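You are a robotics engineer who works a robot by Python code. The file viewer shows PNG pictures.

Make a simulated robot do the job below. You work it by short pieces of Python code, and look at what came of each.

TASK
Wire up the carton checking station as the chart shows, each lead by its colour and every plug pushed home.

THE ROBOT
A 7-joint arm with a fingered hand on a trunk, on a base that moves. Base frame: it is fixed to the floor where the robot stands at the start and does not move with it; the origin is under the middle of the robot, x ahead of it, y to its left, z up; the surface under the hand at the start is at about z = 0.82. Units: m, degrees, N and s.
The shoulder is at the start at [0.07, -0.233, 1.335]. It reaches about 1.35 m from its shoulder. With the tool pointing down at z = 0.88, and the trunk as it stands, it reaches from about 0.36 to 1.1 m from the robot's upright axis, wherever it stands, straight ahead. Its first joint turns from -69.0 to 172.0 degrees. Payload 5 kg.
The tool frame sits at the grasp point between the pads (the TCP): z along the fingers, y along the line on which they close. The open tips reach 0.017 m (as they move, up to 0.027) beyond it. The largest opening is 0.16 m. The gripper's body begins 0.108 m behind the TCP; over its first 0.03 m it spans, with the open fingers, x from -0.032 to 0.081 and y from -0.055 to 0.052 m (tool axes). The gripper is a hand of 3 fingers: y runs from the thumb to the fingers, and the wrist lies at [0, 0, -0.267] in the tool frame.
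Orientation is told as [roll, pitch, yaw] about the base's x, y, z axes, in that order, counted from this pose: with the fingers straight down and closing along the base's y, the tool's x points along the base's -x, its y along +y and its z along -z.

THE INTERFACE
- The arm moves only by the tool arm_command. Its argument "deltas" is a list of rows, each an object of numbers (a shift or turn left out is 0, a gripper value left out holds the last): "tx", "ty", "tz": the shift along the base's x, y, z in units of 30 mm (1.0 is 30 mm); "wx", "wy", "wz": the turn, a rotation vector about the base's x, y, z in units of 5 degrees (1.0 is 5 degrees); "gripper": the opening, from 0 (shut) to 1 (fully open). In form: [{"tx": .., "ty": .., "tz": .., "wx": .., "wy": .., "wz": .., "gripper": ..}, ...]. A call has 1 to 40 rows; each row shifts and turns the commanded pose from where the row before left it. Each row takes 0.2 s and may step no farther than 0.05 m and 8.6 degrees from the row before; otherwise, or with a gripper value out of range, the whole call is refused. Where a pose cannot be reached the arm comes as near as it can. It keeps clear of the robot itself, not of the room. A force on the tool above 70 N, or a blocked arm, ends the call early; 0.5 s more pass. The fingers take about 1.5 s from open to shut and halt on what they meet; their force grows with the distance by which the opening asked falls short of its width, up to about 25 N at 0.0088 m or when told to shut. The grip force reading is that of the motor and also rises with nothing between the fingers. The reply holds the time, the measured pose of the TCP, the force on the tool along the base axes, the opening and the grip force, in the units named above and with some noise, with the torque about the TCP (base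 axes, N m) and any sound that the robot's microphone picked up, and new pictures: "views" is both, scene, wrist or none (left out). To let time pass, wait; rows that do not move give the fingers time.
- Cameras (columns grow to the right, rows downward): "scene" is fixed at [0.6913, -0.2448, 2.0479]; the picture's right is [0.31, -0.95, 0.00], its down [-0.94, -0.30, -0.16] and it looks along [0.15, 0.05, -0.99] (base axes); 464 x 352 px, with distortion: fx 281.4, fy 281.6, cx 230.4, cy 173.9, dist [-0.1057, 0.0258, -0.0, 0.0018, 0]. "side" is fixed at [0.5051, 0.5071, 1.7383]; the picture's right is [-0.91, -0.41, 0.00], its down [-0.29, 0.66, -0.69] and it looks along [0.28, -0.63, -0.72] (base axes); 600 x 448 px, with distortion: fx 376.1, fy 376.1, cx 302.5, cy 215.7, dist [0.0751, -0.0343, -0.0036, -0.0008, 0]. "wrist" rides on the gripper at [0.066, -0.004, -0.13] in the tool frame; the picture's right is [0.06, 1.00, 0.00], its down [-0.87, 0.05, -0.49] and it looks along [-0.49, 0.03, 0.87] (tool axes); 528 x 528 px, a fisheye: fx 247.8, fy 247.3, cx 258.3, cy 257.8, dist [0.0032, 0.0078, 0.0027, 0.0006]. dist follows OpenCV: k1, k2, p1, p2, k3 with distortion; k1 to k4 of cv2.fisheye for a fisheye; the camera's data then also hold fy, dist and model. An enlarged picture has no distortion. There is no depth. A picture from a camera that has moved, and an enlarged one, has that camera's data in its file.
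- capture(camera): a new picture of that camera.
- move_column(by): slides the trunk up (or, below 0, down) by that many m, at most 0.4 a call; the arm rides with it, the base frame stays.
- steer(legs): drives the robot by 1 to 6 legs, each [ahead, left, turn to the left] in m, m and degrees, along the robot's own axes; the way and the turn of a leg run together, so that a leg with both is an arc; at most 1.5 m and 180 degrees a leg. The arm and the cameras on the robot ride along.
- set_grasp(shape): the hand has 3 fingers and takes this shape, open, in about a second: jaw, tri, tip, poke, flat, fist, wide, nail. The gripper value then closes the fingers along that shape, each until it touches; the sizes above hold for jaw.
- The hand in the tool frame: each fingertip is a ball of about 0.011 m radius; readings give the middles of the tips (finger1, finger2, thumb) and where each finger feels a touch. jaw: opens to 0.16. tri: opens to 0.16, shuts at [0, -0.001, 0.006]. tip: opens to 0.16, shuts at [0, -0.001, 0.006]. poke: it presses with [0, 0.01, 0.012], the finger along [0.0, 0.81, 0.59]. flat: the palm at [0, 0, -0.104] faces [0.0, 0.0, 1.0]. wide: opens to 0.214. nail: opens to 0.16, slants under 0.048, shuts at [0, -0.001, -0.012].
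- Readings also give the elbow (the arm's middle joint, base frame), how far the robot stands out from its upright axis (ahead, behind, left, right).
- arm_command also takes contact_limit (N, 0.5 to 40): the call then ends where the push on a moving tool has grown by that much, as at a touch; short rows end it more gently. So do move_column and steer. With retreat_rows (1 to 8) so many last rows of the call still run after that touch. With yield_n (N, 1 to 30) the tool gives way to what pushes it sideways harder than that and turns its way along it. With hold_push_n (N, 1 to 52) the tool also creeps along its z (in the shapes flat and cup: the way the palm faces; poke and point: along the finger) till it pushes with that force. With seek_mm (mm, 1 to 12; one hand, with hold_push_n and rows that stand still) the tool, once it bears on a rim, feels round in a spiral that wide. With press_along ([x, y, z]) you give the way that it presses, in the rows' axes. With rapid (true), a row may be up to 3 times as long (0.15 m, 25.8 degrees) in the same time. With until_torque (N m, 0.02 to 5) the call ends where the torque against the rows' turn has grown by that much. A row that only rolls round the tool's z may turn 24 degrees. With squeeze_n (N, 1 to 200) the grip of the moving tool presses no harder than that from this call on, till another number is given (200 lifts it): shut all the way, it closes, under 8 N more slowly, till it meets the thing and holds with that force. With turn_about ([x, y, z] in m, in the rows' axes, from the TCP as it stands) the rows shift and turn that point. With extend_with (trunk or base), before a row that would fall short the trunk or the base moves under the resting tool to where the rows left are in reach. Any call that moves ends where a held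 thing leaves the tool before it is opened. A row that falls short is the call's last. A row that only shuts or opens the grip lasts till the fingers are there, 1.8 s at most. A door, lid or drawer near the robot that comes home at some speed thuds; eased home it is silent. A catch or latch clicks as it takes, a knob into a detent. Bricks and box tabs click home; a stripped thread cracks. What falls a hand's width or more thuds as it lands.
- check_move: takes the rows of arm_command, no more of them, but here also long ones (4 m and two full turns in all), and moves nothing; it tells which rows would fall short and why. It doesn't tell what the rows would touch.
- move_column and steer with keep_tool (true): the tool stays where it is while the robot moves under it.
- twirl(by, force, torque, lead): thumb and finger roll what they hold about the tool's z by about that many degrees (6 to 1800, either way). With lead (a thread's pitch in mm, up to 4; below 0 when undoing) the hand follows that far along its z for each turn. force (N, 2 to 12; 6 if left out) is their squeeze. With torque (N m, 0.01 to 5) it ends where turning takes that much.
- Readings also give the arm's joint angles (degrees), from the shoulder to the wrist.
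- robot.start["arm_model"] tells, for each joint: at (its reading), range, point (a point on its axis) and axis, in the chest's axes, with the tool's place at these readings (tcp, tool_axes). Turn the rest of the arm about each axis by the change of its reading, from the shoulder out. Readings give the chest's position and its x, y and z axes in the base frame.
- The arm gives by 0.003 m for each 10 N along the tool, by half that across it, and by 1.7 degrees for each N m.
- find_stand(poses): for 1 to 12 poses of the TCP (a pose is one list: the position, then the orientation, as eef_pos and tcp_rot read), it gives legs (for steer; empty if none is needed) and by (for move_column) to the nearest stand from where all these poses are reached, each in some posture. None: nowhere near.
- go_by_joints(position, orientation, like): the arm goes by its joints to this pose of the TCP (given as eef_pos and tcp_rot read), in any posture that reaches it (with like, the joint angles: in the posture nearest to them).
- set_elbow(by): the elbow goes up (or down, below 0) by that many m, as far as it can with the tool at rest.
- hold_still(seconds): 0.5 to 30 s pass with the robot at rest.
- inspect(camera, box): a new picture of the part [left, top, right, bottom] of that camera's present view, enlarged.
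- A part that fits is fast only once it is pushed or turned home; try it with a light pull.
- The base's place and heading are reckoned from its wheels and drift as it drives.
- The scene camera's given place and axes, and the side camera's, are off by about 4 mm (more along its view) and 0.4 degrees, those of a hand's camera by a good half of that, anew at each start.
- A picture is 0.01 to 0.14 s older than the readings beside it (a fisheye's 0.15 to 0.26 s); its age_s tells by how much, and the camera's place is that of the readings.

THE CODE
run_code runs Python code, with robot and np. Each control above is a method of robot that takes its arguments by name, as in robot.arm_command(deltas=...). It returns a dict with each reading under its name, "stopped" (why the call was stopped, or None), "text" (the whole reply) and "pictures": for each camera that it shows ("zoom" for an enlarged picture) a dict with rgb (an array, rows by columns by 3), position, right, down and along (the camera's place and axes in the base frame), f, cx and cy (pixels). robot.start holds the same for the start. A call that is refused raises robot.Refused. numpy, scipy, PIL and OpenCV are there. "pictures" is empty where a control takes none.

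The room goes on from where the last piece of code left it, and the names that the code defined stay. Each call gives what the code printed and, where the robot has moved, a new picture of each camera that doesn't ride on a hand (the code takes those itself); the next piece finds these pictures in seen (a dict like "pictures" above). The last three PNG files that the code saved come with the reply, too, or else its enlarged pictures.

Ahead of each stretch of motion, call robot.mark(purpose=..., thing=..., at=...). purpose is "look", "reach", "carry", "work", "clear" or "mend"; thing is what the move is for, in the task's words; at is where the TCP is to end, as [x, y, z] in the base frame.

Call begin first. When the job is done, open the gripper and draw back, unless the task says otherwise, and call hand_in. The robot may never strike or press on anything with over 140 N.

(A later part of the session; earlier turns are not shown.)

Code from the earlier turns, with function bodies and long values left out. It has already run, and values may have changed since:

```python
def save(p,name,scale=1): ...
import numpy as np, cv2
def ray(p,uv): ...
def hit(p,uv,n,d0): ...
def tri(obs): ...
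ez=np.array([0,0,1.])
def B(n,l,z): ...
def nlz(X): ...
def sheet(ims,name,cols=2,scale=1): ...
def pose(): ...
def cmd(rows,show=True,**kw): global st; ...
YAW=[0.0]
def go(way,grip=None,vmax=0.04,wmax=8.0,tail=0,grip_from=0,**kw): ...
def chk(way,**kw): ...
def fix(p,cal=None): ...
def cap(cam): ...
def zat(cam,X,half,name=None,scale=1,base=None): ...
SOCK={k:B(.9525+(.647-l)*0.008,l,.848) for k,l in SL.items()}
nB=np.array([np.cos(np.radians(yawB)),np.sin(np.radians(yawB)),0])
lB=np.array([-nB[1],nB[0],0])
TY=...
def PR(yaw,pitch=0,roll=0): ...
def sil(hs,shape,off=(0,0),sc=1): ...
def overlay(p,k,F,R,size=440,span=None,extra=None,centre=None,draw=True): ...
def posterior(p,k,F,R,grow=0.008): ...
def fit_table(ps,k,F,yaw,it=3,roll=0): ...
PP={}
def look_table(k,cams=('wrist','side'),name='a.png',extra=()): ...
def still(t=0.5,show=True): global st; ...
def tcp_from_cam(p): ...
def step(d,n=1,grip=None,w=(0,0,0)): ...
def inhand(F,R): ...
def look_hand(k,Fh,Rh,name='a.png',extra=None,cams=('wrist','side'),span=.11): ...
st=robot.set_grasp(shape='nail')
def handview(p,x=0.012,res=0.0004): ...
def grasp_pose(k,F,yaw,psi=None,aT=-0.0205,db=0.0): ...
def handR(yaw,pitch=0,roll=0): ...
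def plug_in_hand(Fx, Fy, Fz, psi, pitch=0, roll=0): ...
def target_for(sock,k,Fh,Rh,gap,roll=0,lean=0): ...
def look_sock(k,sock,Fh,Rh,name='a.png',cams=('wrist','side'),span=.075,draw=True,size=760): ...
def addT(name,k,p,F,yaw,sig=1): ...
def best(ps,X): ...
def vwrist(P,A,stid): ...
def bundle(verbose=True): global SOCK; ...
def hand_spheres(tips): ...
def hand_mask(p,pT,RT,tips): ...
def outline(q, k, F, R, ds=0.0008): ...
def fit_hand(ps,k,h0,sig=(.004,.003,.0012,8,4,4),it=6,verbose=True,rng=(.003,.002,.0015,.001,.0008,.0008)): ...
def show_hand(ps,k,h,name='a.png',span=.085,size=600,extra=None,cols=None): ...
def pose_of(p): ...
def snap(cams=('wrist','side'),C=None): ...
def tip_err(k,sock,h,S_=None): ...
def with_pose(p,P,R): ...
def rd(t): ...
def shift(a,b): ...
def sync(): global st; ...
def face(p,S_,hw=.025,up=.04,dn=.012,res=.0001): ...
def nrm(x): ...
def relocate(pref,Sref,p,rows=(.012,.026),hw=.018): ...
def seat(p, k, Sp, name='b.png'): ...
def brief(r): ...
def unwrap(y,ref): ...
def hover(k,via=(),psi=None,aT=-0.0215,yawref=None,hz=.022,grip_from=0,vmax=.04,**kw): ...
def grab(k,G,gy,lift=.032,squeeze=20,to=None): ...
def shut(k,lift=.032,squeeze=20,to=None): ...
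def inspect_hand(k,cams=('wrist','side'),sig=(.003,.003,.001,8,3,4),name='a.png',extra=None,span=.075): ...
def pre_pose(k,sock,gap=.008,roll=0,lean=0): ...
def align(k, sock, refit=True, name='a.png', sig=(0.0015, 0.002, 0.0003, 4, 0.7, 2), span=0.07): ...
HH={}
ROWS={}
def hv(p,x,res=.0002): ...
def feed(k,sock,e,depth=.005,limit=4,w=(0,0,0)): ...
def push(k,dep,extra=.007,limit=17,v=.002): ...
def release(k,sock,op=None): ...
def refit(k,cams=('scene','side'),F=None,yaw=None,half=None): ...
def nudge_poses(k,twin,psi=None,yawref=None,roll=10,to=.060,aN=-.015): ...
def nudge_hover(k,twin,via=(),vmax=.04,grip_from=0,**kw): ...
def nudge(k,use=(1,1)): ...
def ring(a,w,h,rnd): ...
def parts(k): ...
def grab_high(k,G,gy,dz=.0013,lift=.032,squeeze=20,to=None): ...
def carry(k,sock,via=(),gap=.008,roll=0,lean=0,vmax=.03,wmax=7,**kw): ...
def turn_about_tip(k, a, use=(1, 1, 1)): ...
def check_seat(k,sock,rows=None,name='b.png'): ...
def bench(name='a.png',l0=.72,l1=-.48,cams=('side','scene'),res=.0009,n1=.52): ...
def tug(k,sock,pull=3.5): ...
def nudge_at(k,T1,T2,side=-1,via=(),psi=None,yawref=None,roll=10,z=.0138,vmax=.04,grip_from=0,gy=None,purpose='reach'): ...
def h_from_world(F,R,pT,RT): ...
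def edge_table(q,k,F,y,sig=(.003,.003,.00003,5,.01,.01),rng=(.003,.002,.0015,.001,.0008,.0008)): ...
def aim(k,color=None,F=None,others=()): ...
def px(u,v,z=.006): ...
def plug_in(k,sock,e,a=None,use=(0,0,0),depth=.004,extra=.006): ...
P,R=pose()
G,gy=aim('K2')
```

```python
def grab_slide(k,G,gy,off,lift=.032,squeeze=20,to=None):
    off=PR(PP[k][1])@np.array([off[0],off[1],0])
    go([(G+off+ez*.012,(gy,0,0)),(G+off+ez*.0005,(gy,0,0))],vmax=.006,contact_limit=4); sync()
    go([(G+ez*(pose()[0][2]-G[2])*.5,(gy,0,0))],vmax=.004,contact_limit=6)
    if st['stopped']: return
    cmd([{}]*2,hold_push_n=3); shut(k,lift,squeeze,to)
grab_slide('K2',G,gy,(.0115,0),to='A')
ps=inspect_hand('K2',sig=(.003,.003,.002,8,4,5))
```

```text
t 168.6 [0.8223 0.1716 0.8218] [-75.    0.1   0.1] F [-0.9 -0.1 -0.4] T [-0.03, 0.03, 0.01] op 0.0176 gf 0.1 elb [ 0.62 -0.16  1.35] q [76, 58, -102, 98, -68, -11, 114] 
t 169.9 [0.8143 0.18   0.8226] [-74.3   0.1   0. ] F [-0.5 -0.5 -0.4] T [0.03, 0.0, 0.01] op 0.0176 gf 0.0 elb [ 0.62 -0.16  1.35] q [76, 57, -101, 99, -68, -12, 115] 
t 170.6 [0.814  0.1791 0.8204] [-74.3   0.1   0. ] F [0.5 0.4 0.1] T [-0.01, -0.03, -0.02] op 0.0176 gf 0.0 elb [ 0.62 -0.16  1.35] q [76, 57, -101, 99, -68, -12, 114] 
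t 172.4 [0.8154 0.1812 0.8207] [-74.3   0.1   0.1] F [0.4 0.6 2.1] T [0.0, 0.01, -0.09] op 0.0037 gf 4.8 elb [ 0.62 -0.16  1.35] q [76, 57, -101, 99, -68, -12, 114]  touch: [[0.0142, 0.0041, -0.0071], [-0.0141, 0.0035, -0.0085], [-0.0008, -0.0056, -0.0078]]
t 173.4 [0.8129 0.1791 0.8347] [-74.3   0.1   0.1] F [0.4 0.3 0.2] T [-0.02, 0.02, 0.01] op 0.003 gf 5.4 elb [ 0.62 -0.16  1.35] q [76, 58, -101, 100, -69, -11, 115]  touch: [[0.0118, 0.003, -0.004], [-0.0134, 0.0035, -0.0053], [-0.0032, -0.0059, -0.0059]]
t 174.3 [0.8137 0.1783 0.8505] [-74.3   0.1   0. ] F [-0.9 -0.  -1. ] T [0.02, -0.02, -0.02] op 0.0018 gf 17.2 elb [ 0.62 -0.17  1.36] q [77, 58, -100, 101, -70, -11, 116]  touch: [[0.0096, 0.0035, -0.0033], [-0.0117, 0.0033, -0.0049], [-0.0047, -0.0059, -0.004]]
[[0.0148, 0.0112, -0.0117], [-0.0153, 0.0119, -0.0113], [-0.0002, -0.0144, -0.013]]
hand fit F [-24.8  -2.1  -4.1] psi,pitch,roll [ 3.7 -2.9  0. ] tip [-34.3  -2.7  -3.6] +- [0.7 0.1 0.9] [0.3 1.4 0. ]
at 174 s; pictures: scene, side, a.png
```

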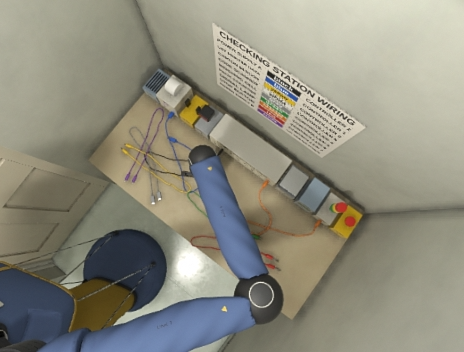

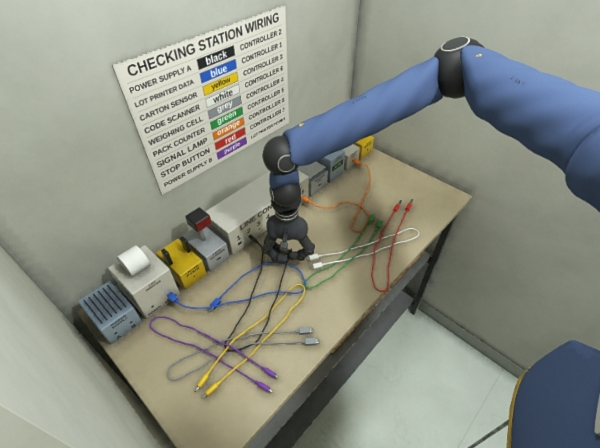

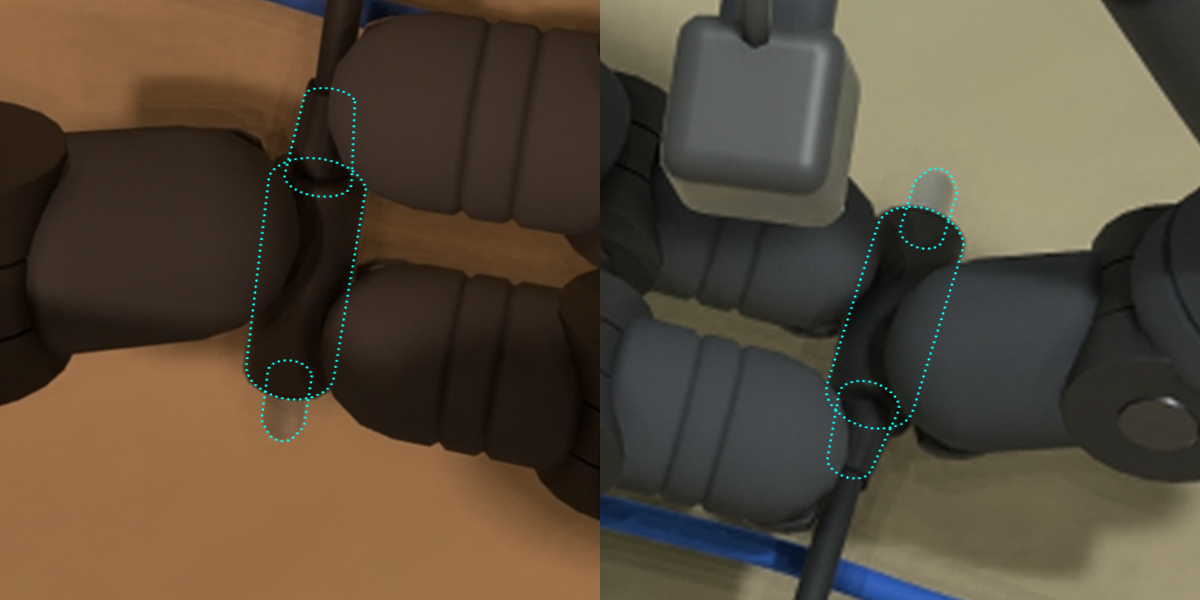

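```python
HH['K2'][4]=-1.8
go([(B(.80,.24,.905),(-25,0,0)),(B(.795,.39,.91),(15,0,0)),(B(.835,.525,.89),(8,0,8))],vmax=.03,wmax=7,tail=2)
bench(l0=.72,l1=-.1,cams=('side',),res=.0006)
pw=cap('wrist'); save(pw,'b.png',1.6)
```

```text
t 178.9 [0.8342 0.5262 0.8909] [ 7.8 -0.1  8. ] F [-0.  -0.5 -0.3] T [-0.01, -0.03, -0.02] op 0.0003 gf 19.6 elb [0.72 0.09 1.37] q [82, 30, -101, 86, -69, -1, 48]  touch: [[0.0111, 0.0035, -0.0037], [-0.0129, 0.0037, -0.0053], [-0.0018, -0.0047, -0.0046]]
at 179 s; pictures: scene, side, a.png, b.png
```

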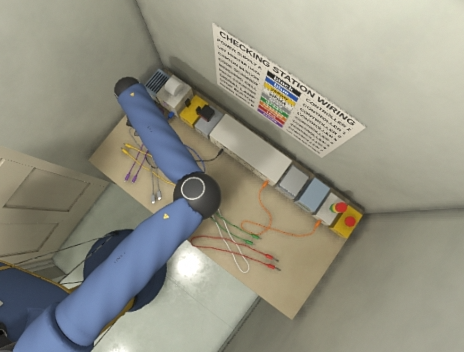

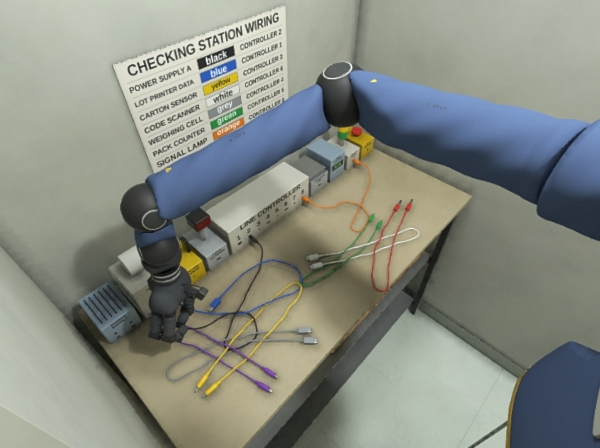

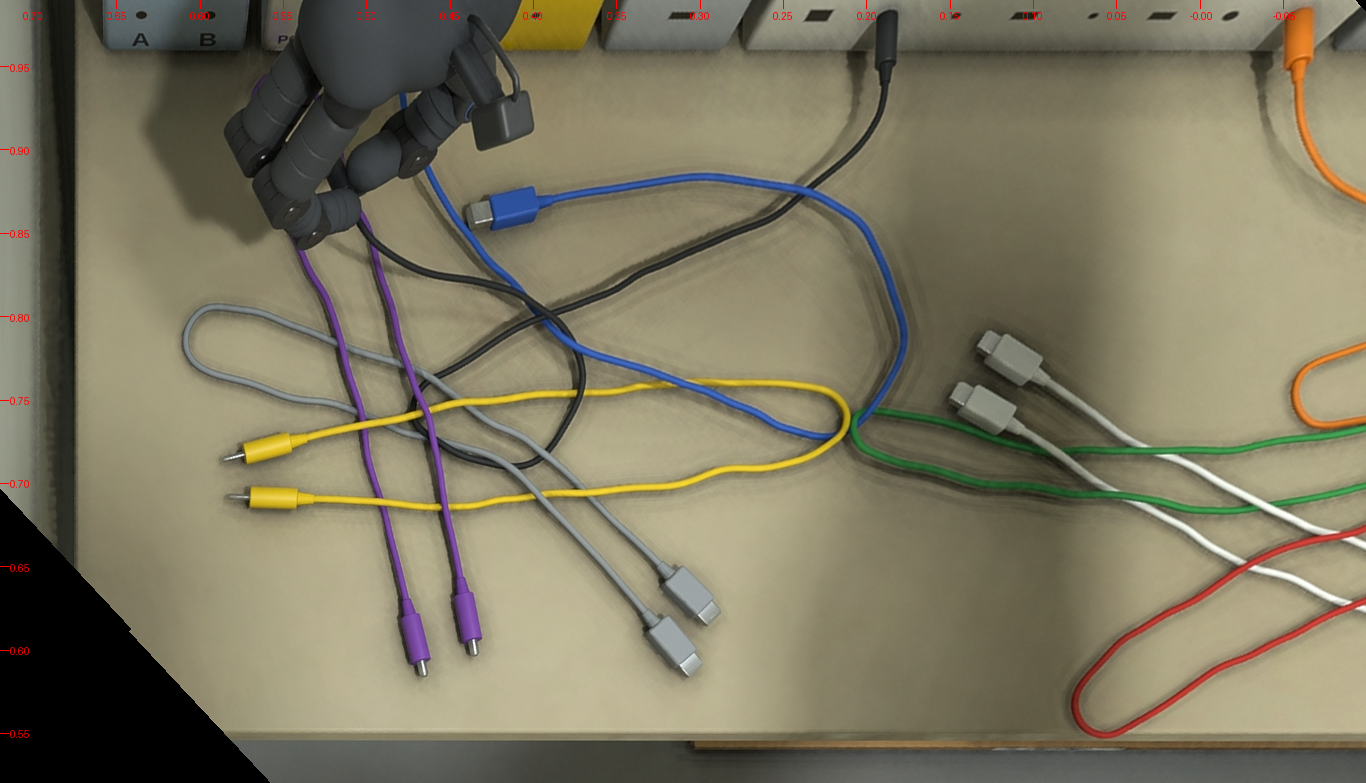

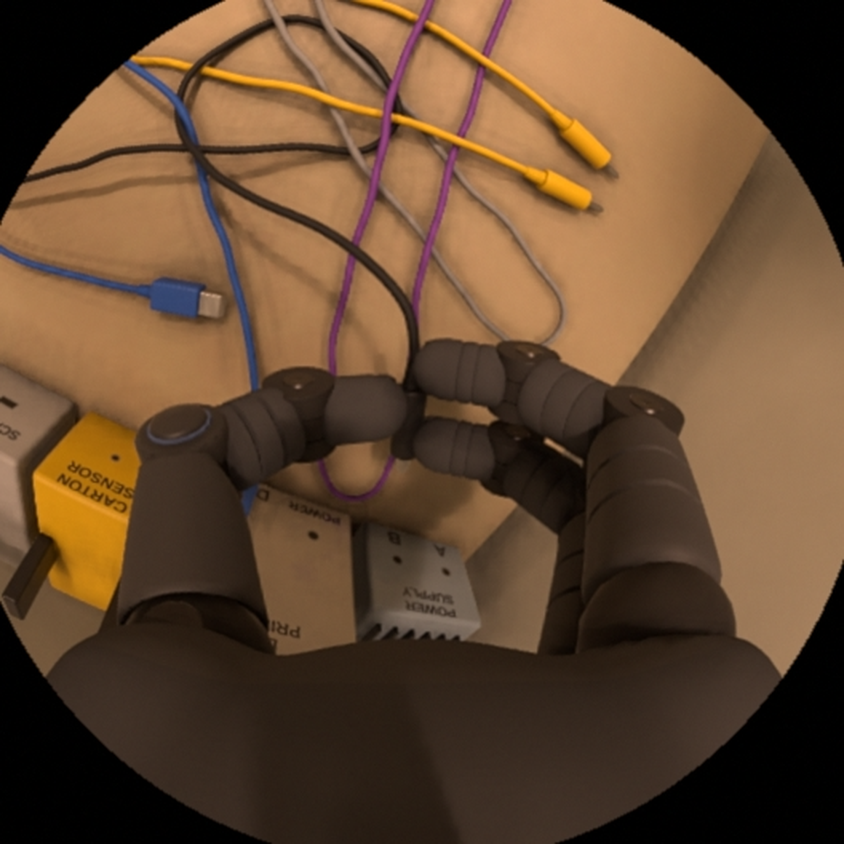

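```python
P,A=pre_pose('K2','A',gap=.008,roll=15,lean=-.5); print(nlz(P),A); way=[(P-nB*.03-lB*.02+ez*.012,A),(P,A)]; chk(way,vmax=.02)
go(way,vmax=.02,tail=2)
e,a=align('K2','A')
bench('b.png',l0=.72,l1=.1,cams=('side',),res=.0006)
```

```text
[0.9192 0.6375 0.8483] [-16.1232  -2.1845  14.8971]
9 rows; every row is in reach
t 181.2 [0.9188 0.6385 0.8464] [-16.   -2.3  14.8] F [-0.4 -0.8 -0.2] T [-0.03, 0.0, 0.03] op 0.0003 gf 20.2 elb [0.71 0.18 1.31] q [77, 20, -96, 67, -61, -2, 61]  touch: [[0.0105, 0.0035, -0.0029], [-0.0132, 0.0046, -0.0054], [-0.002, -0.0051, -0.0044]]
hand fit F [-24.8  -1.7  -4.1] psi,pitch,roll [ 2.5 -2.   0. ] tip [-34.3  -2.1  -3.8] +- [0.3 0.1 0.3] [0.3 0.7 0. ]
socket seen off by [-0.   0.9 -1.4] size [6.3 6. ]
tip-socket n,l,z [-7.4  0.2 -1.3] yaw,pitch,roll 1.2 -0.4 15.0
at 181 s; pictures: scene, side, a.png, b.png
```

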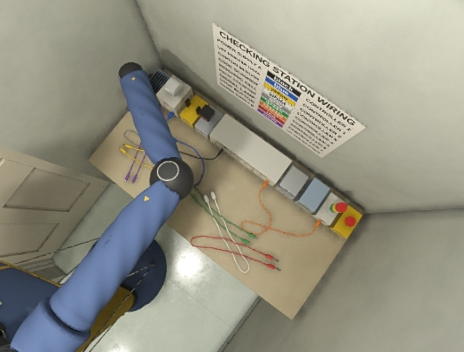

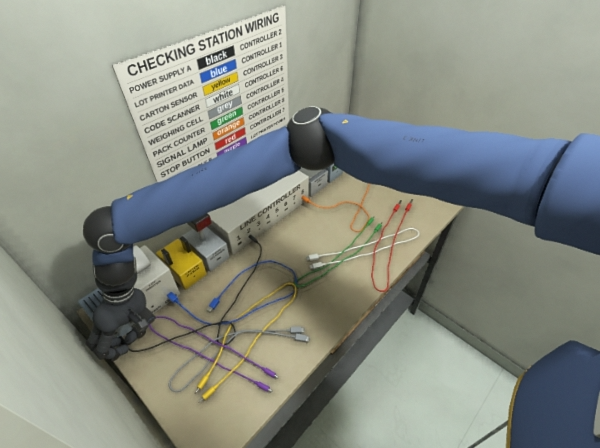

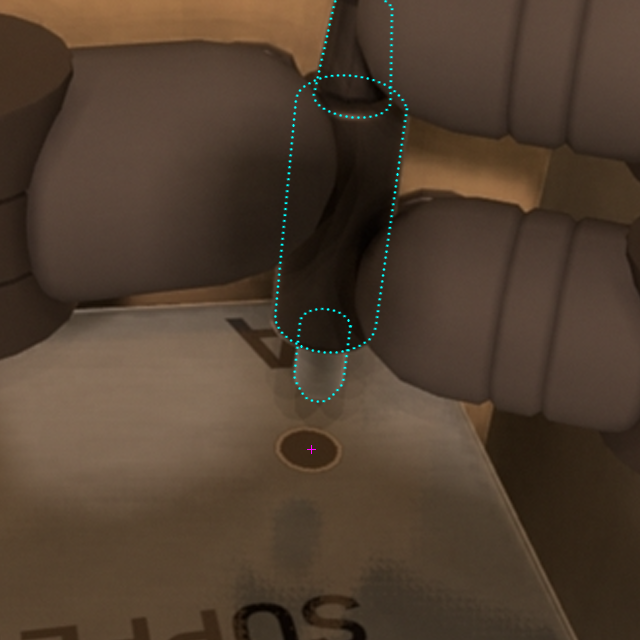

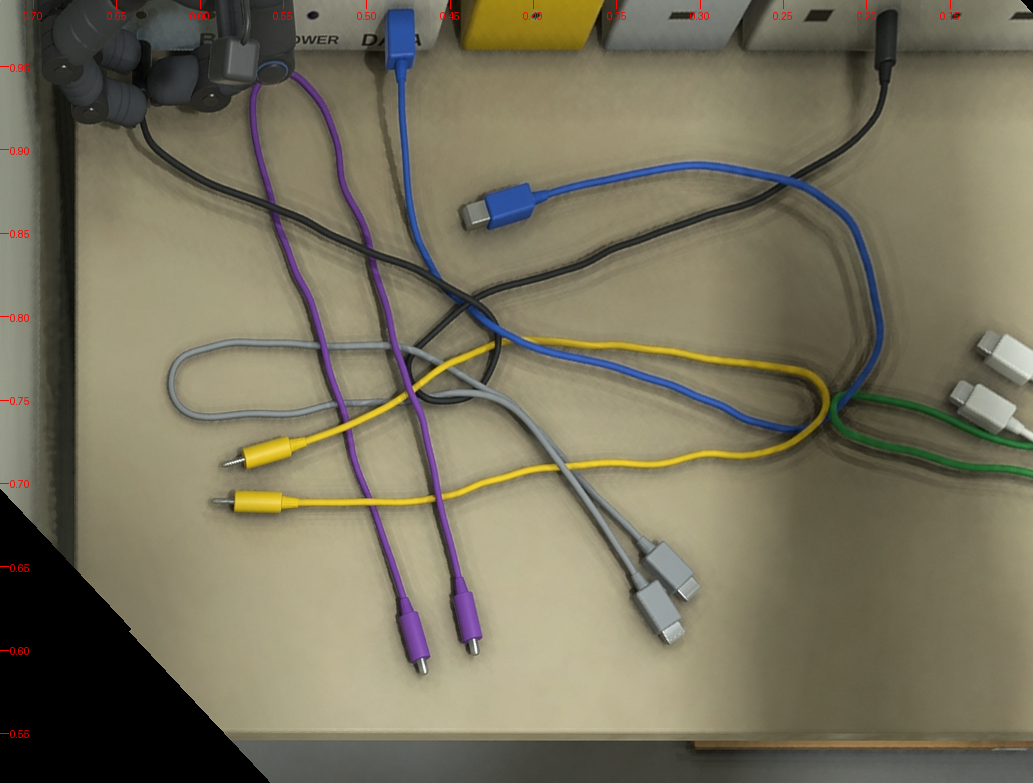

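```python
ROWS['A']=ROWS['B']=(.019,.030)
ok=plug_in('K2','A',e,a,use=(1,0,0)); print(ok)
```

```text
t 182.9 [0.9305 0.6381 0.8484] [-17.2  -2.2  14.9] F [-3.6 -0.1  0. ] T [-0.01, 0.03, 0.04] op 0.0003 gf 20.4 elb [0.72 0.19 1.32] q [77, 20, -96, 65, -61, -2, 61]  touch: [[0.0115, 0.0027, -0.0028], [-0.0128, 0.0051, -0.0043], [-0.0018, -0.0048, -0.0046]]
depth mm 3.7
t 185.7 [0.9377 0.6387 0.8475] [-17.3  -2.   14.9] F [-11.4  -2.9   0.3] T [-0.05, -0.04, -0.01] op 0.0003 gf 24.7 elb [0.71 0.19 1.31] q [77, 19, -96, 63, -61, -1, 60]  touch: [[0.0111, 0.0035, -0.0026], [-0.013, 0.0059, -0.0035], [-0.0024, -0.005, -0.0041]] heard: snap
hand depth mm 11.1
match 0.8 gap mm -0.5
True
at 186 s; pictures: scene, side, b.png
```

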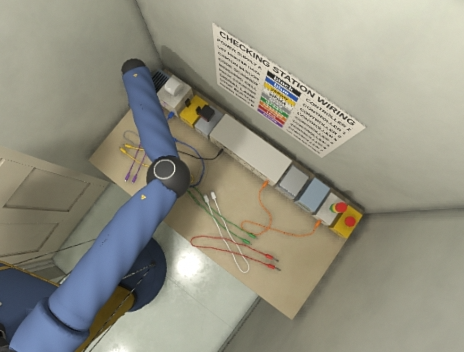

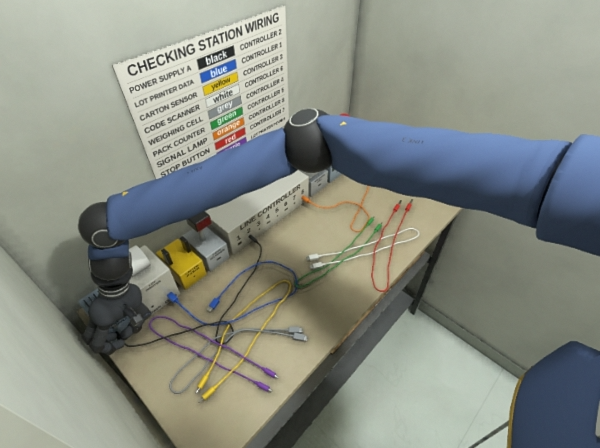

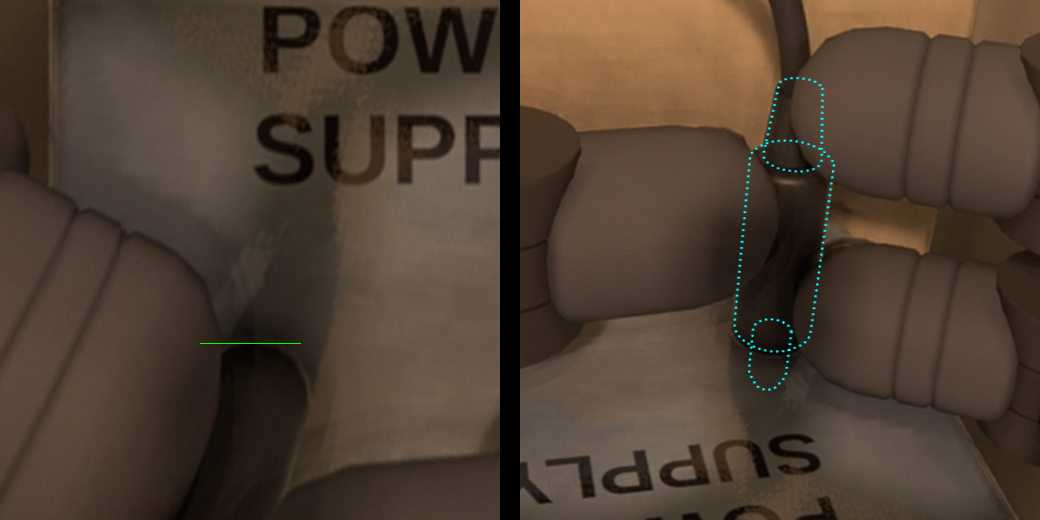

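```python
import inspect as _i, os
r=tug('K2','A'); print(r)
```

```text
t 186.6 [0.9376 0.6387 0.8477] [-17.4  -2.   14.8] F [-6.1 -2.4 -1.5] T [-0.02, 0.01, -0.01] op 0.0003 gf 25.0 elb [0.72 0.19 1.31] q [77, 19, -96, 64, -61, -1, 60]  touch: [[0.0107, 0.0025, -0.003], [-0.0127, 0.0063, -0.0044], [-0.0031, -0.006, -0.0037]]
t 187.5 [0.9376 0.6384 0.8479] [-17.4  -2.1  15. ] F [ 3.5  0.1 -1.3] T [0.0, 0.05, 0.03] op 0.0003 gf 24.6 elb [0.71 0.19 1.32] q [77, 20, -96, 64, -61, -2, 60]  touch: [[0.0117, 0.0037, -0.0032], [-0.0131, 0.0066, -0.0037], [-0.0025, -0.0051, -0.0042]]
match 0.8 gap mm -0.5
-0.0004871479673349478
at 188 s; pictures: scene, side, c.png
```

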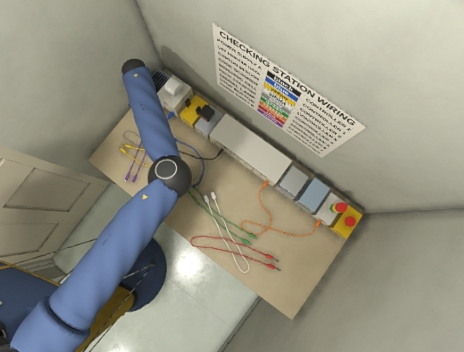

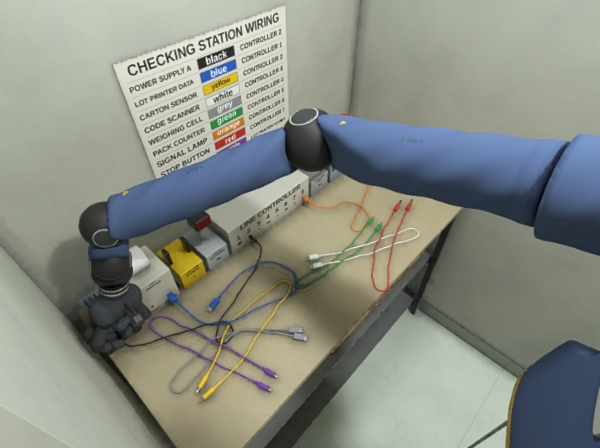

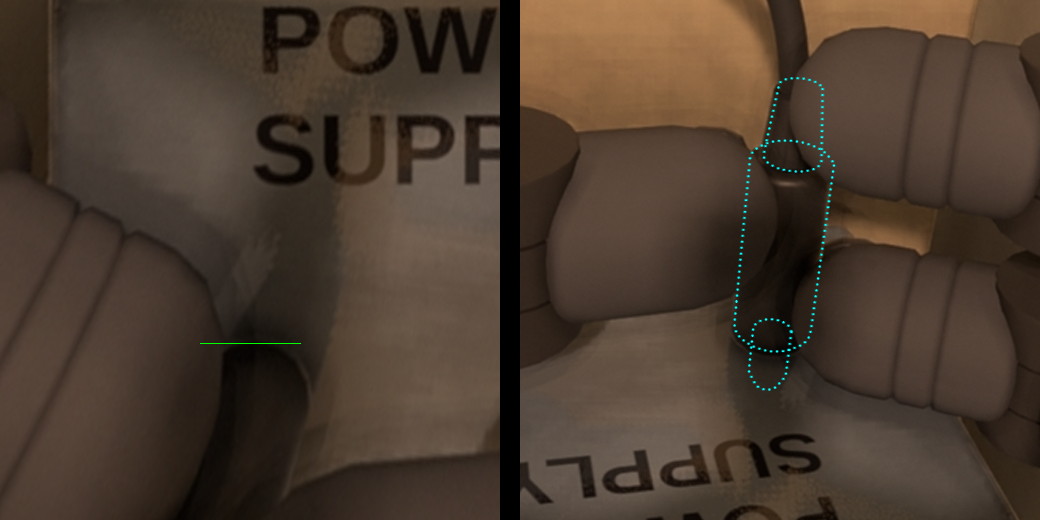

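```python
release('K2','A'); os.remove('c.png')
print(TY); print({k:(nlz(v[0]).round(3),round(v[1],1)) for k,v in PP.items()})
sh=refit('B1',('scene','side'),F=(0.863,0.425),yaw=84); sheet(sh,'b.png'); bench('a.png',cams=('side',))
```

```text
t 189.3 [0.9374 0.6381 0.849 ] [-17.3  -2.1  15. ] F [ 0.5 -0.  -0.5] T [0.0, -0.02, 0.01] op 0.0166 gf 0.0 elb [0.71 0.19 1.32] q [77, 20, -96, 64, -61, -2, 60]  touch: [-, [-0.0249, 0.0195, -0.0117], -]
{'O': {'w': 0.014, 'h': 0.014, 'pw': 0.00635, 'ph': 0.00635, 'pl': 0.028, 'rnd': 1}, 'N': {'w': 0.011, 'h': 0.011, 'pw': 0.0035, 'ph': 0.0035, 'pl': 0.014, 'rnd': 1}, 'K': {'w': 0.011, 'h': 0.011, 'pw': 0.0055, 'ph': 0.0055, 'pl': 0.0095, 'rnd': 1}, 'W': {'w': 0.016, 'h': 0.009, 'pw': 0.012, 'ph': 0.0045, 'pl': 0.01, 'rnd': 0}, 'B': {'w': 0.016, 'h': 0.0125, 'pw': 0.012, 'ph': 0.0085, 'pl': 0.012, 'rnd': 0}, 'R': {'w': 0.014, 'h': 0.014, 'pw': 0.00635, 'ph': 0.00635, 'pl': 0.028, 'rnd': 1}, 'Y': {'w': 0.011, 'h': 0.011, 'pw': 0.0035, 'ph': 0.0035, 'pl': 0.014, 'rnd': 1}, 'P': {'w': 0.011, 'h': 0.011, 'pw': 0.0055, 'ph': 0.0055, 'pl': 0.0095, 'rnd': 1}, 'G': {'w': 0.016, 'h': 0.009, 'pw': 0.012, 'ph': 0.0045, 'pl': 0.01, 'rnd': 0}}
{'O1': (array([ 0.877, -0.32 ,  0.828]), -87.2), 'O2': (array([ 0.824, -0.348,  0.828]), -80.3), 'R1': (array([ 0.711, -0.248,  0.828]), -97.9), 'R2': (array([ 0.684, -0.278,  0.828]), -94.4), 'N1': (array([ 0.746, -0.151,  0.826]), -93.7), 'N2': (array([ 0.713, -0.153,  0.826]), -92.7), 'W1': (array([0.782, 0.125, 0.825]), 38.7), 'W2': (array([0.75 , 0.141, 0.825]), 34.0), 'K1': (array([0.842, 0.219, 0.826]), -107.5), 'K2': (array([0.827, 0.16 , 0.826]), -81.8), 'B1': (array([0.858, 0.418, 0.827]), 55.8), 'B2': (array([0.835, 0.453, 0.827]), 39.8), 'G1': (array([0.623, 0.296, 0.825]), -144.1), 'G2': (array([0.591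, 0.31 , 0.825]), -143.3), 'P1': (array([0.606, 0.437, 0.826]), 173.7), 'P2': (array([0.59 , 0.465, 0.826]), 179.1), 'Y1': (array([0.717, 0.573, 0.826]), 82.7), 'Y2': (array([0.689, 0.572, 0.826]), 67.8)}
B1 scene [0.8598 0.4279 0.8272] 91.0
B1 side [0.8615 0.4289 0.8272] 87.1
at 189 s; pictures: scene, side, b.png, a.png
```

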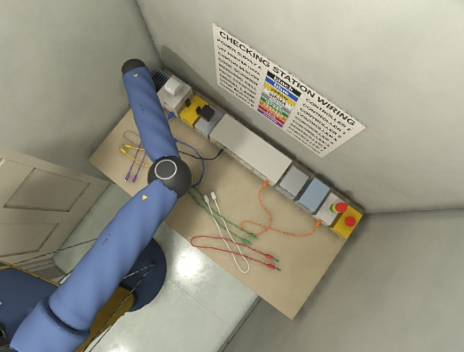

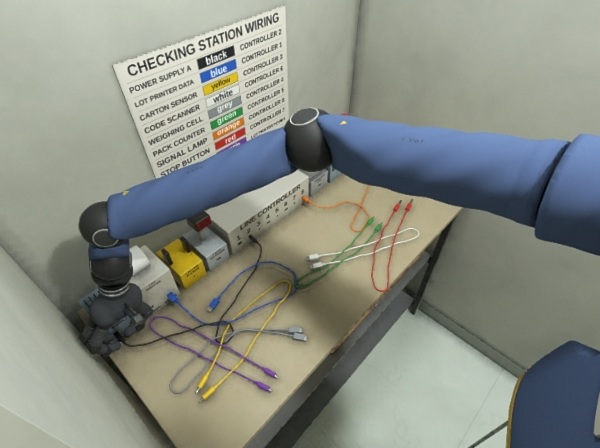

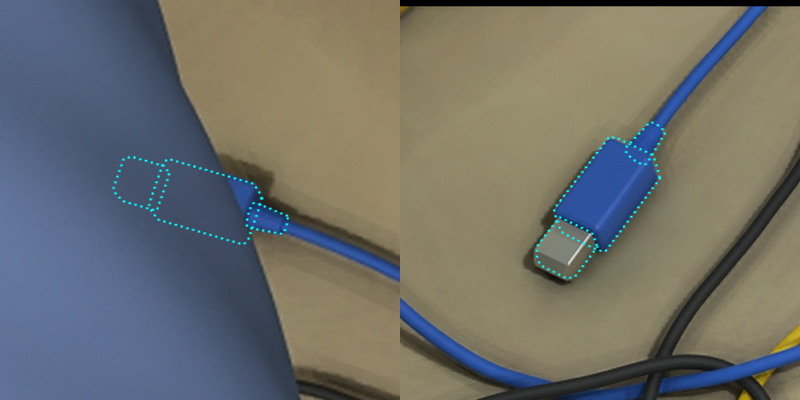

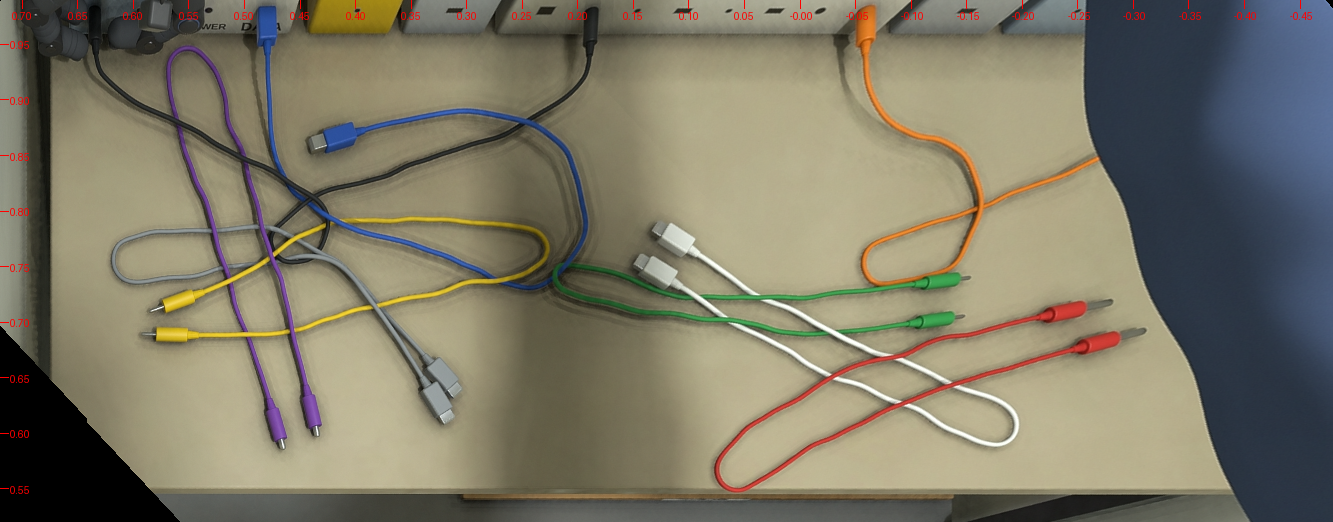

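```python
sh=refit('B1',('side',),F=(0.8615,0.4289),yaw=87)
P,R=pose(); y0=YAW[0]; print(y0)
via=[(P+ez*.035-nB*.012,(y0,-2,15)),(B(.89,.58,.925),(y0+15,0,8)),(B(.855,.47,.925),(65,0,0))]
hover('B1',via=via,yawref=90)
G,gy=aim('B1')
```

```text
B1 side [0.8615 0.429  0.8272] 87.0
-15.999999999999996
t 193.5 [0.8672 0.4073 0.8445] [98.2 -0.5 -0.4] F [-0.1  0.4  0.4] T [0.02, 0.01, -0.02] op 0.0223 gf 0.0 elb [0.72 0.06 1.42] q [91, 32, -120, 88, -59, 1, -42] 
plug [0.8617 0.43   0.8272] 87.4 moved [ 0.9 -0.5] hand err a,b,z [ 0.7  2.  22.6] yaw err -0.2
at 194 s; pictures: scene, side, a.png
```

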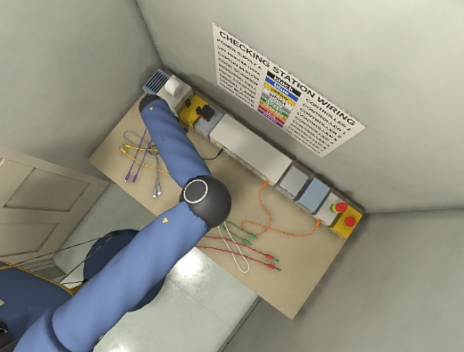

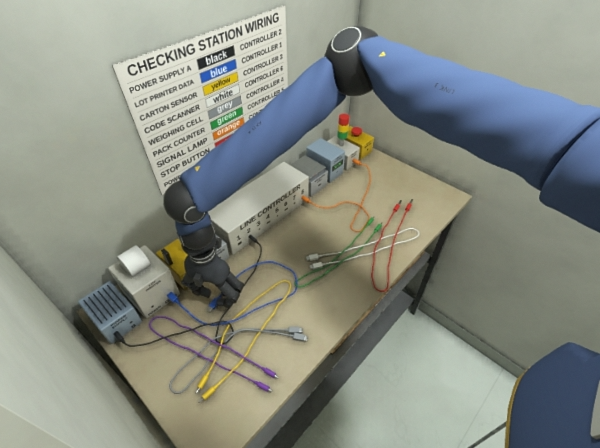

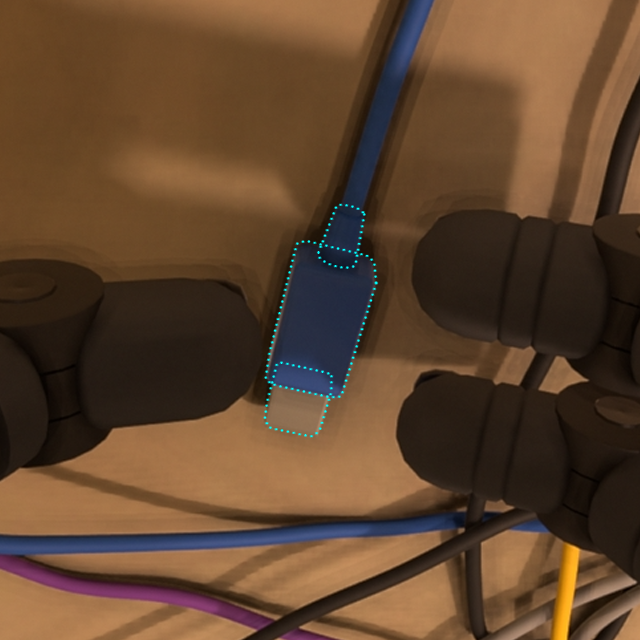

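```python
grab_high('B1',G,gy,to='1')
inspect_hand('B1',cams=('wrist','side'),sig=(.003,.003,.002,8,4,5))
```

```text
t 194.9 [0.8706 0.4081 0.8226] [98.4  0.1  0.2] F [ 0.   0.2 -1. ] T [-0.01, 0.01, 0.02] op 0.0223 gf 0.1 elb [0.72 0.08 1.41] q [89, 31, -121, 86, -58, 1, -43] 
z 0.8224239986732124
t 196.2 [0.8709 0.408  0.8231] [98.3  0.1  0.2] F [-0.2  0.1  0.4] T [-0.01, 0.0, 0.01] op 0.0076 gf 4.3 elb [0.72 0.08 1.41] q [89, 31, -121, 86, -58, 1, -43]  touch: [[0.0121, 0.003, -0.0051], [-0.0146, 0.0071, -0.0104], [-0.0015, -0.0073, -0.011]]
t 197.0 [0.8702 0.405  0.8371] [98.3  0.1  0.1] F [0.3 0.  0.7] T [0.03, 0.01, 0.03] op 0.0073 gf 5.2 elb [0.72 0.07 1.42] q [90, 32, -121, 87, -59, 1, -43]  touch: [[0.011, 0.0035, -0.0034], [-0.0133, 0.0066, -0.0099], [-0.0028, -0.0078, -0.0093]]
t 198.1 [0.8698 0.4064 0.8531] [98.3  0.1  0.2] F [-0.4 -0.4 -0.5] T [0.01, 0.02, -0.01] op 0.0051 gf 18.1 elb [0.72 0.06 1.43] q [91, 32, -120, 88, -60, 2, -42]  touch: [[0.0103, 0.003, -0.0028], [-0.0151, 0.0073, -0.0095], [-0.0037, -0.0077, -0.0068]]
[[0.0155, 0.0112, -0.0111], [-0.0152, 0.0157, -0.0112], [-0.0001, -0.0163, -0.0134]]
hand fit F [-24.7  -1.5  -5.3] psi,pitch,roll [3.7 2.1 0.8] tip [-36.7  -2.2  -5.7] +- [0.1 0.1 0.2] [0.2 0.7 1.4]
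at 198 s; pictures: scene, side, a.png
```

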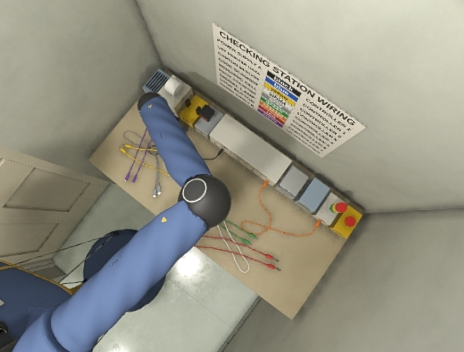

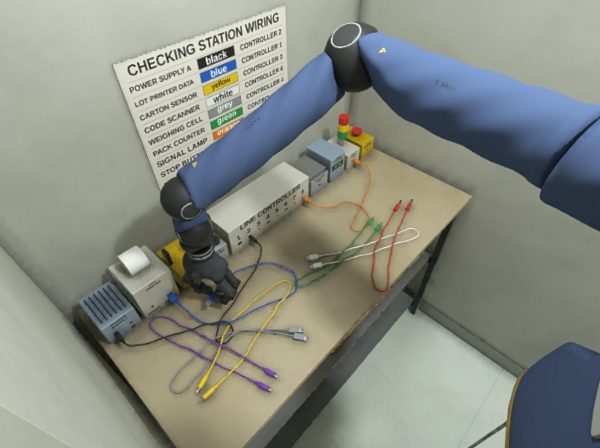

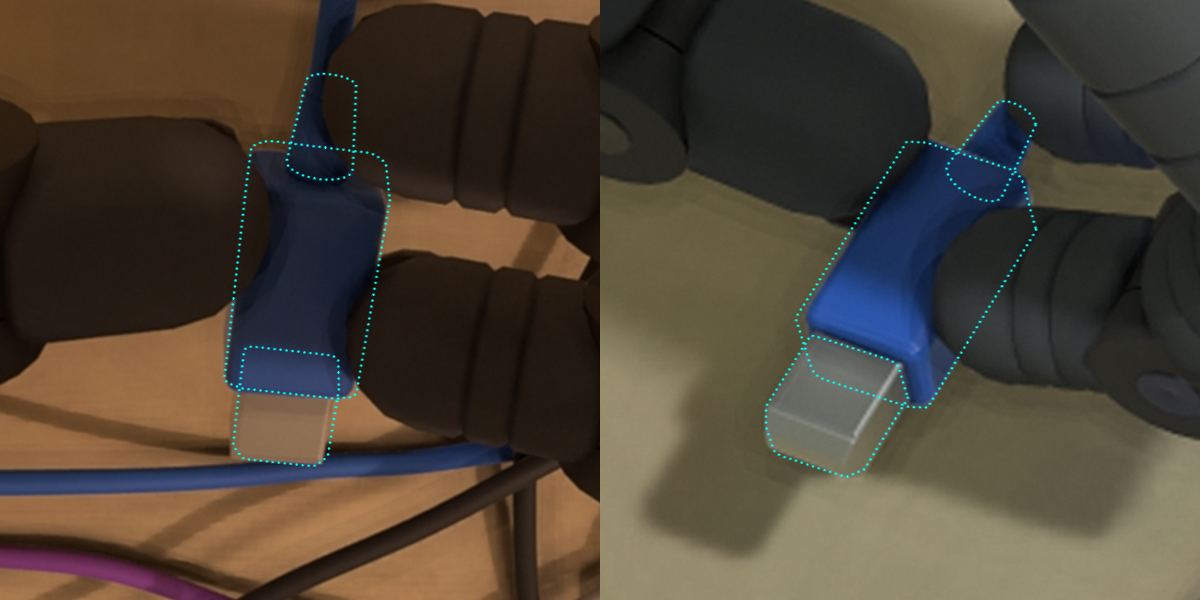

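```python
via=[(B(.868,.36,.868),(70,0,0)),(B(.872,.28,.868),(15,0,-1))]
e,a=carry('B1','1',via=via,roll=-3)
print(e,a)
p=zat('side',SOCK['1']-nB*.03-lB*.02,45,'b.png',1.0)
```

```text
to [0.9162 0.2409 0.8483] [-15.6   2.3  -3.6]
t 202.2 [0.918  0.2402 0.849 ] [-15.5   2.6  -3.3] F [ 0.9  0.2 -0.8] T [0.01, 0.01, 0.03] op 0.0046 gf 19.6 elb [ 0.69 -0.04  1.38] q [84, 44, -109, 82, -71, -1, 54]  touch: [[0.0094, 0.0033, -0.0034], [-0.0146, 0.0082, -0.0098], [-0.0029, -0.008, -0.0071]]
hand fit F [-24.9  -1.6  -5.1] psi,pitch,roll [3.5 2.  1.1] tip [-36.8  -2.3  -5.6] +- [0.3 0.1 0.3] [0.3 0.6 1.3]
socket seen off by [-0.   0.3 -0. ] size [12.9  8.8]
tip-socket n,l,z [-6.4 -1.4  0.8] yaw,pitch,roll 0.3 -0.4 -2.3
[-0.0064 -0.0014  0.0008] [ 0.2603 -0.4157 -2.3043]
at 202 s; pictures: scene, side, a.png, b.png
```

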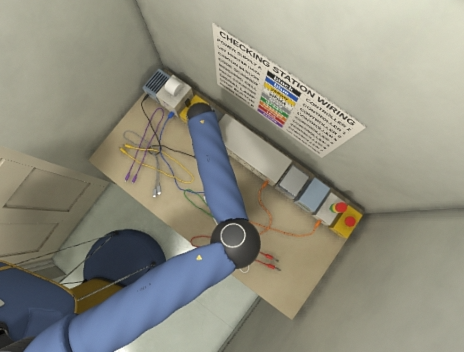

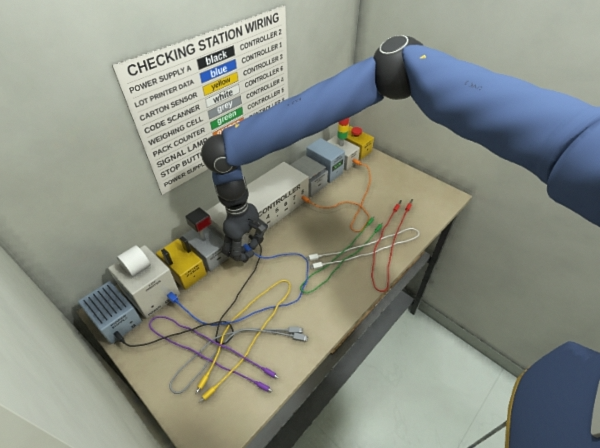

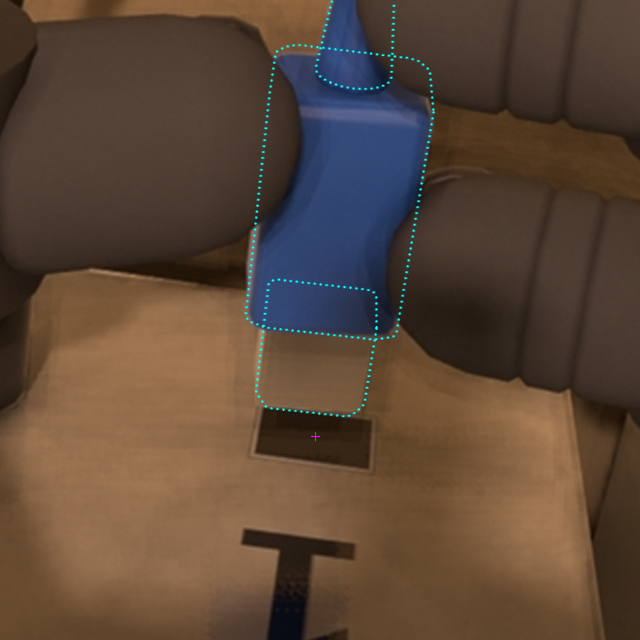

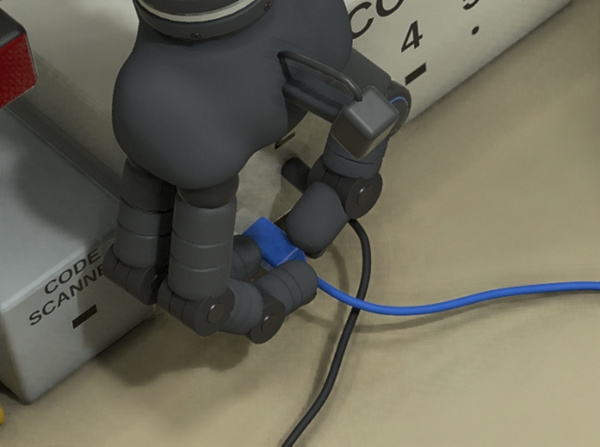

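```python
X=SOCK['2']-nB*.035+ez*.01
p1=zat('side',X,22); p2=zat('wrist',X,110)
print(p1['rgb'].shape,p2['rgb'].shape)
sheet([p1['rgb'],p2['rgb']],'a.png'); os.remove('b.png')
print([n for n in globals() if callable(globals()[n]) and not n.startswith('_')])
```

```text
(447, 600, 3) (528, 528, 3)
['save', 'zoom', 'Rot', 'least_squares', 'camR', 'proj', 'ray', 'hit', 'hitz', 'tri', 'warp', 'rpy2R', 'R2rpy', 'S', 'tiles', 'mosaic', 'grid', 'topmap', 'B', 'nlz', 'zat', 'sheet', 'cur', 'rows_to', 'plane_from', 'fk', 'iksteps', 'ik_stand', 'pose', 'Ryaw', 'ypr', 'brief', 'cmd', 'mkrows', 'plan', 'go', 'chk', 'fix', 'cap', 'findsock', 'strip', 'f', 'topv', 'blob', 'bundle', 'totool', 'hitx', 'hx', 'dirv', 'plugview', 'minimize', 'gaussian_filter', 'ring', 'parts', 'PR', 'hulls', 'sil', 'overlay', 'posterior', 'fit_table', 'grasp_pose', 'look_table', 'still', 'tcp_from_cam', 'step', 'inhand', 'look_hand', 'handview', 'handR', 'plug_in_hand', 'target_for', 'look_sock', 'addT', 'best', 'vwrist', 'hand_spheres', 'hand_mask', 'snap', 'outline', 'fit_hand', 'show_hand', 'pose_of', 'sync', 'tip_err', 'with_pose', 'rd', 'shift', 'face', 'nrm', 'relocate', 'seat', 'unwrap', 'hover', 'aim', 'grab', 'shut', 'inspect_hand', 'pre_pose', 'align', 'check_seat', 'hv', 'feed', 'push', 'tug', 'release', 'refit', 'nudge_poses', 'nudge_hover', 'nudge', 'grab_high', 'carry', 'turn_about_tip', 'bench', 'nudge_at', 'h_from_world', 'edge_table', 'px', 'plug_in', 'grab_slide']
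at 202 s; pictures: a.png
```

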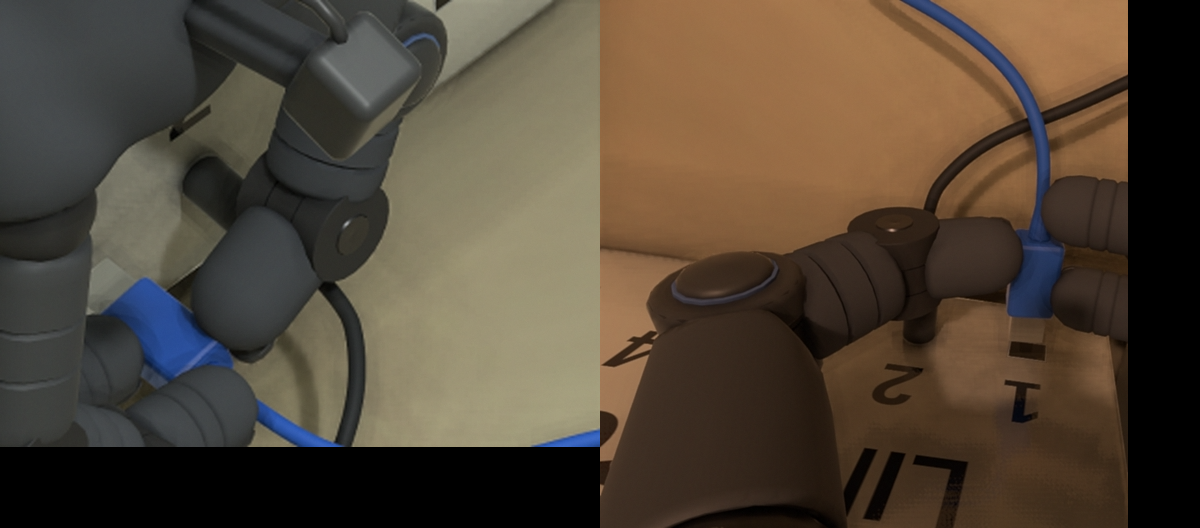

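```python
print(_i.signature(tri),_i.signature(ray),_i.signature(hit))
def isect(pa,ua,pb,ub):
    oa,da=np.array(pa['position']),ray(pa,*ua); ob,db=np.array(pb['position']),ray(pb,*ub)
    A=np.stack([da,-db],1); t=np.linalg.lstsq(A,ob-oa,rcond=None)[0]; return (oa+da*t[0]+ob+db*t[1])/2, np.linalg.norm(oa+da*t[0]-ob-db*t[1])
try:
    C,err=isect(p1,(352,236),p2,(293,224))
except Exception as ex:
    print(ex)
P,R=pose(); print(nlz(C),err,(C-P)@R)
ax=R[:,0]
def onplane(p,u,X,nv):
    o=np.array(p['position']); d=ray(p,*u); return o+d*((X-o)@nv)/(d@nv)
for u in [(249,226),(338,227),(293,207)]: print(np.linalg.norm(onplane(p2,u,C,ax)-C))
for u in [(325,281),(378,188),(388,215),(316,258)]: print(np.linalg.norm(onplane(p1,u,C,ax)-C))
print(nlz(SOCK['2']),nlz(SOCK['1']))
```

```text
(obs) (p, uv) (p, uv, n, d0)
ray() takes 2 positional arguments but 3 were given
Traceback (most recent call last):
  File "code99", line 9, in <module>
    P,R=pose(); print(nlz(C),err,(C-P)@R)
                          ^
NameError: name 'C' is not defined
at 202 s; pictures: none, as the robot has not moved
```

```python
def _ray(p,u):
    r=ray(p,np.array(u,float)); r=np.array(r[1] if isinstance(r,tuple) else r).reshape(-1); return r/np.linalg.norm(r)
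def isect(pa,ua,pb,ub):
    oa,da=np.array(pa['position']),_ray(pa,ua); ob,db=np.array(pb['position']),_ray(pb,ub)
    A=np.stack([da,-db],1); t=np.linalg.lstsq(A,ob-oa,rcond=None)[0]; return (oa+da*t[0]+ob+db*t[1])/2, np.linalg.norm(oa+da*t[0]-ob-db*t[1])
C,err=isect(p1,(352,236),p2,(293,224))
P,R=pose(); print(nlz(C),err,(C-P)@R)
ax=R[:,0]
def onplane(p,u,X,nv):
    o=np.array(p['position']); d=_ray(p,u); return o+d*((X-o)@nv)/(d@nv)
for u in [(249,226),(338,227),(293,207)]: print(np.linalg.norm(onplane(p2,u,C,ax)-C))
for u in [(325,281),(378,188),(388,215),(316,258)]: print(np.linalg.norm(onplane(p1,u,C,ax)-C))
print(nlz(SOCK['2']),nlz(SOCK['1']))
```

```text
[0.918  0.1895 0.8486] 0.004540257060026418 [ 0.0028 -0.0502  0.0038]
0.011926511816860467
0.017521367280999584
0.010462741308493704
0.011116123797638752
0.01389938886378629
0.015127890945439393
0.008393932121901891
[0.9611 0.2014 0.8526] [0.9611 0.2414 0.8526]
at 202 s; pictures: none, as the robot has not moved
```

```python
q1,q2=fix(p1),fix(p2)
print(np.array(q1['position'])-p1['position'],np.array(q2['position'])-p2['position'])
C,err=isect(q1,(352,236),q2,(293,224))
P,R=pose(); print(nlz(C),err,(C-P)@R)
for u in [(249,226),(338,227),(293,207)]: print(np.linalg.norm(onplane(q2,u,C,ax)-C))
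for u in [(325,281),(378,188),(388,215),(316,258)]: print(np.linalg.norm(onplane(q1,u,C,ax)-C))
```

```text
[ 0.0055 -0.001  -0.0039] [ 0.0004 -0.0003  0.0004]
[0.9112 0.1983 0.8682] 0.00014780187853615035 [ 0.01   -0.0421 -0.016 ]
0.011517909184402509
0.012761088383889058
0.012107996189657525
0.01154550193436172
0.012168326615128471
0.01157070527466016
0.011179328235785801
at 202 s; pictures: none, as the robot has not moved
```

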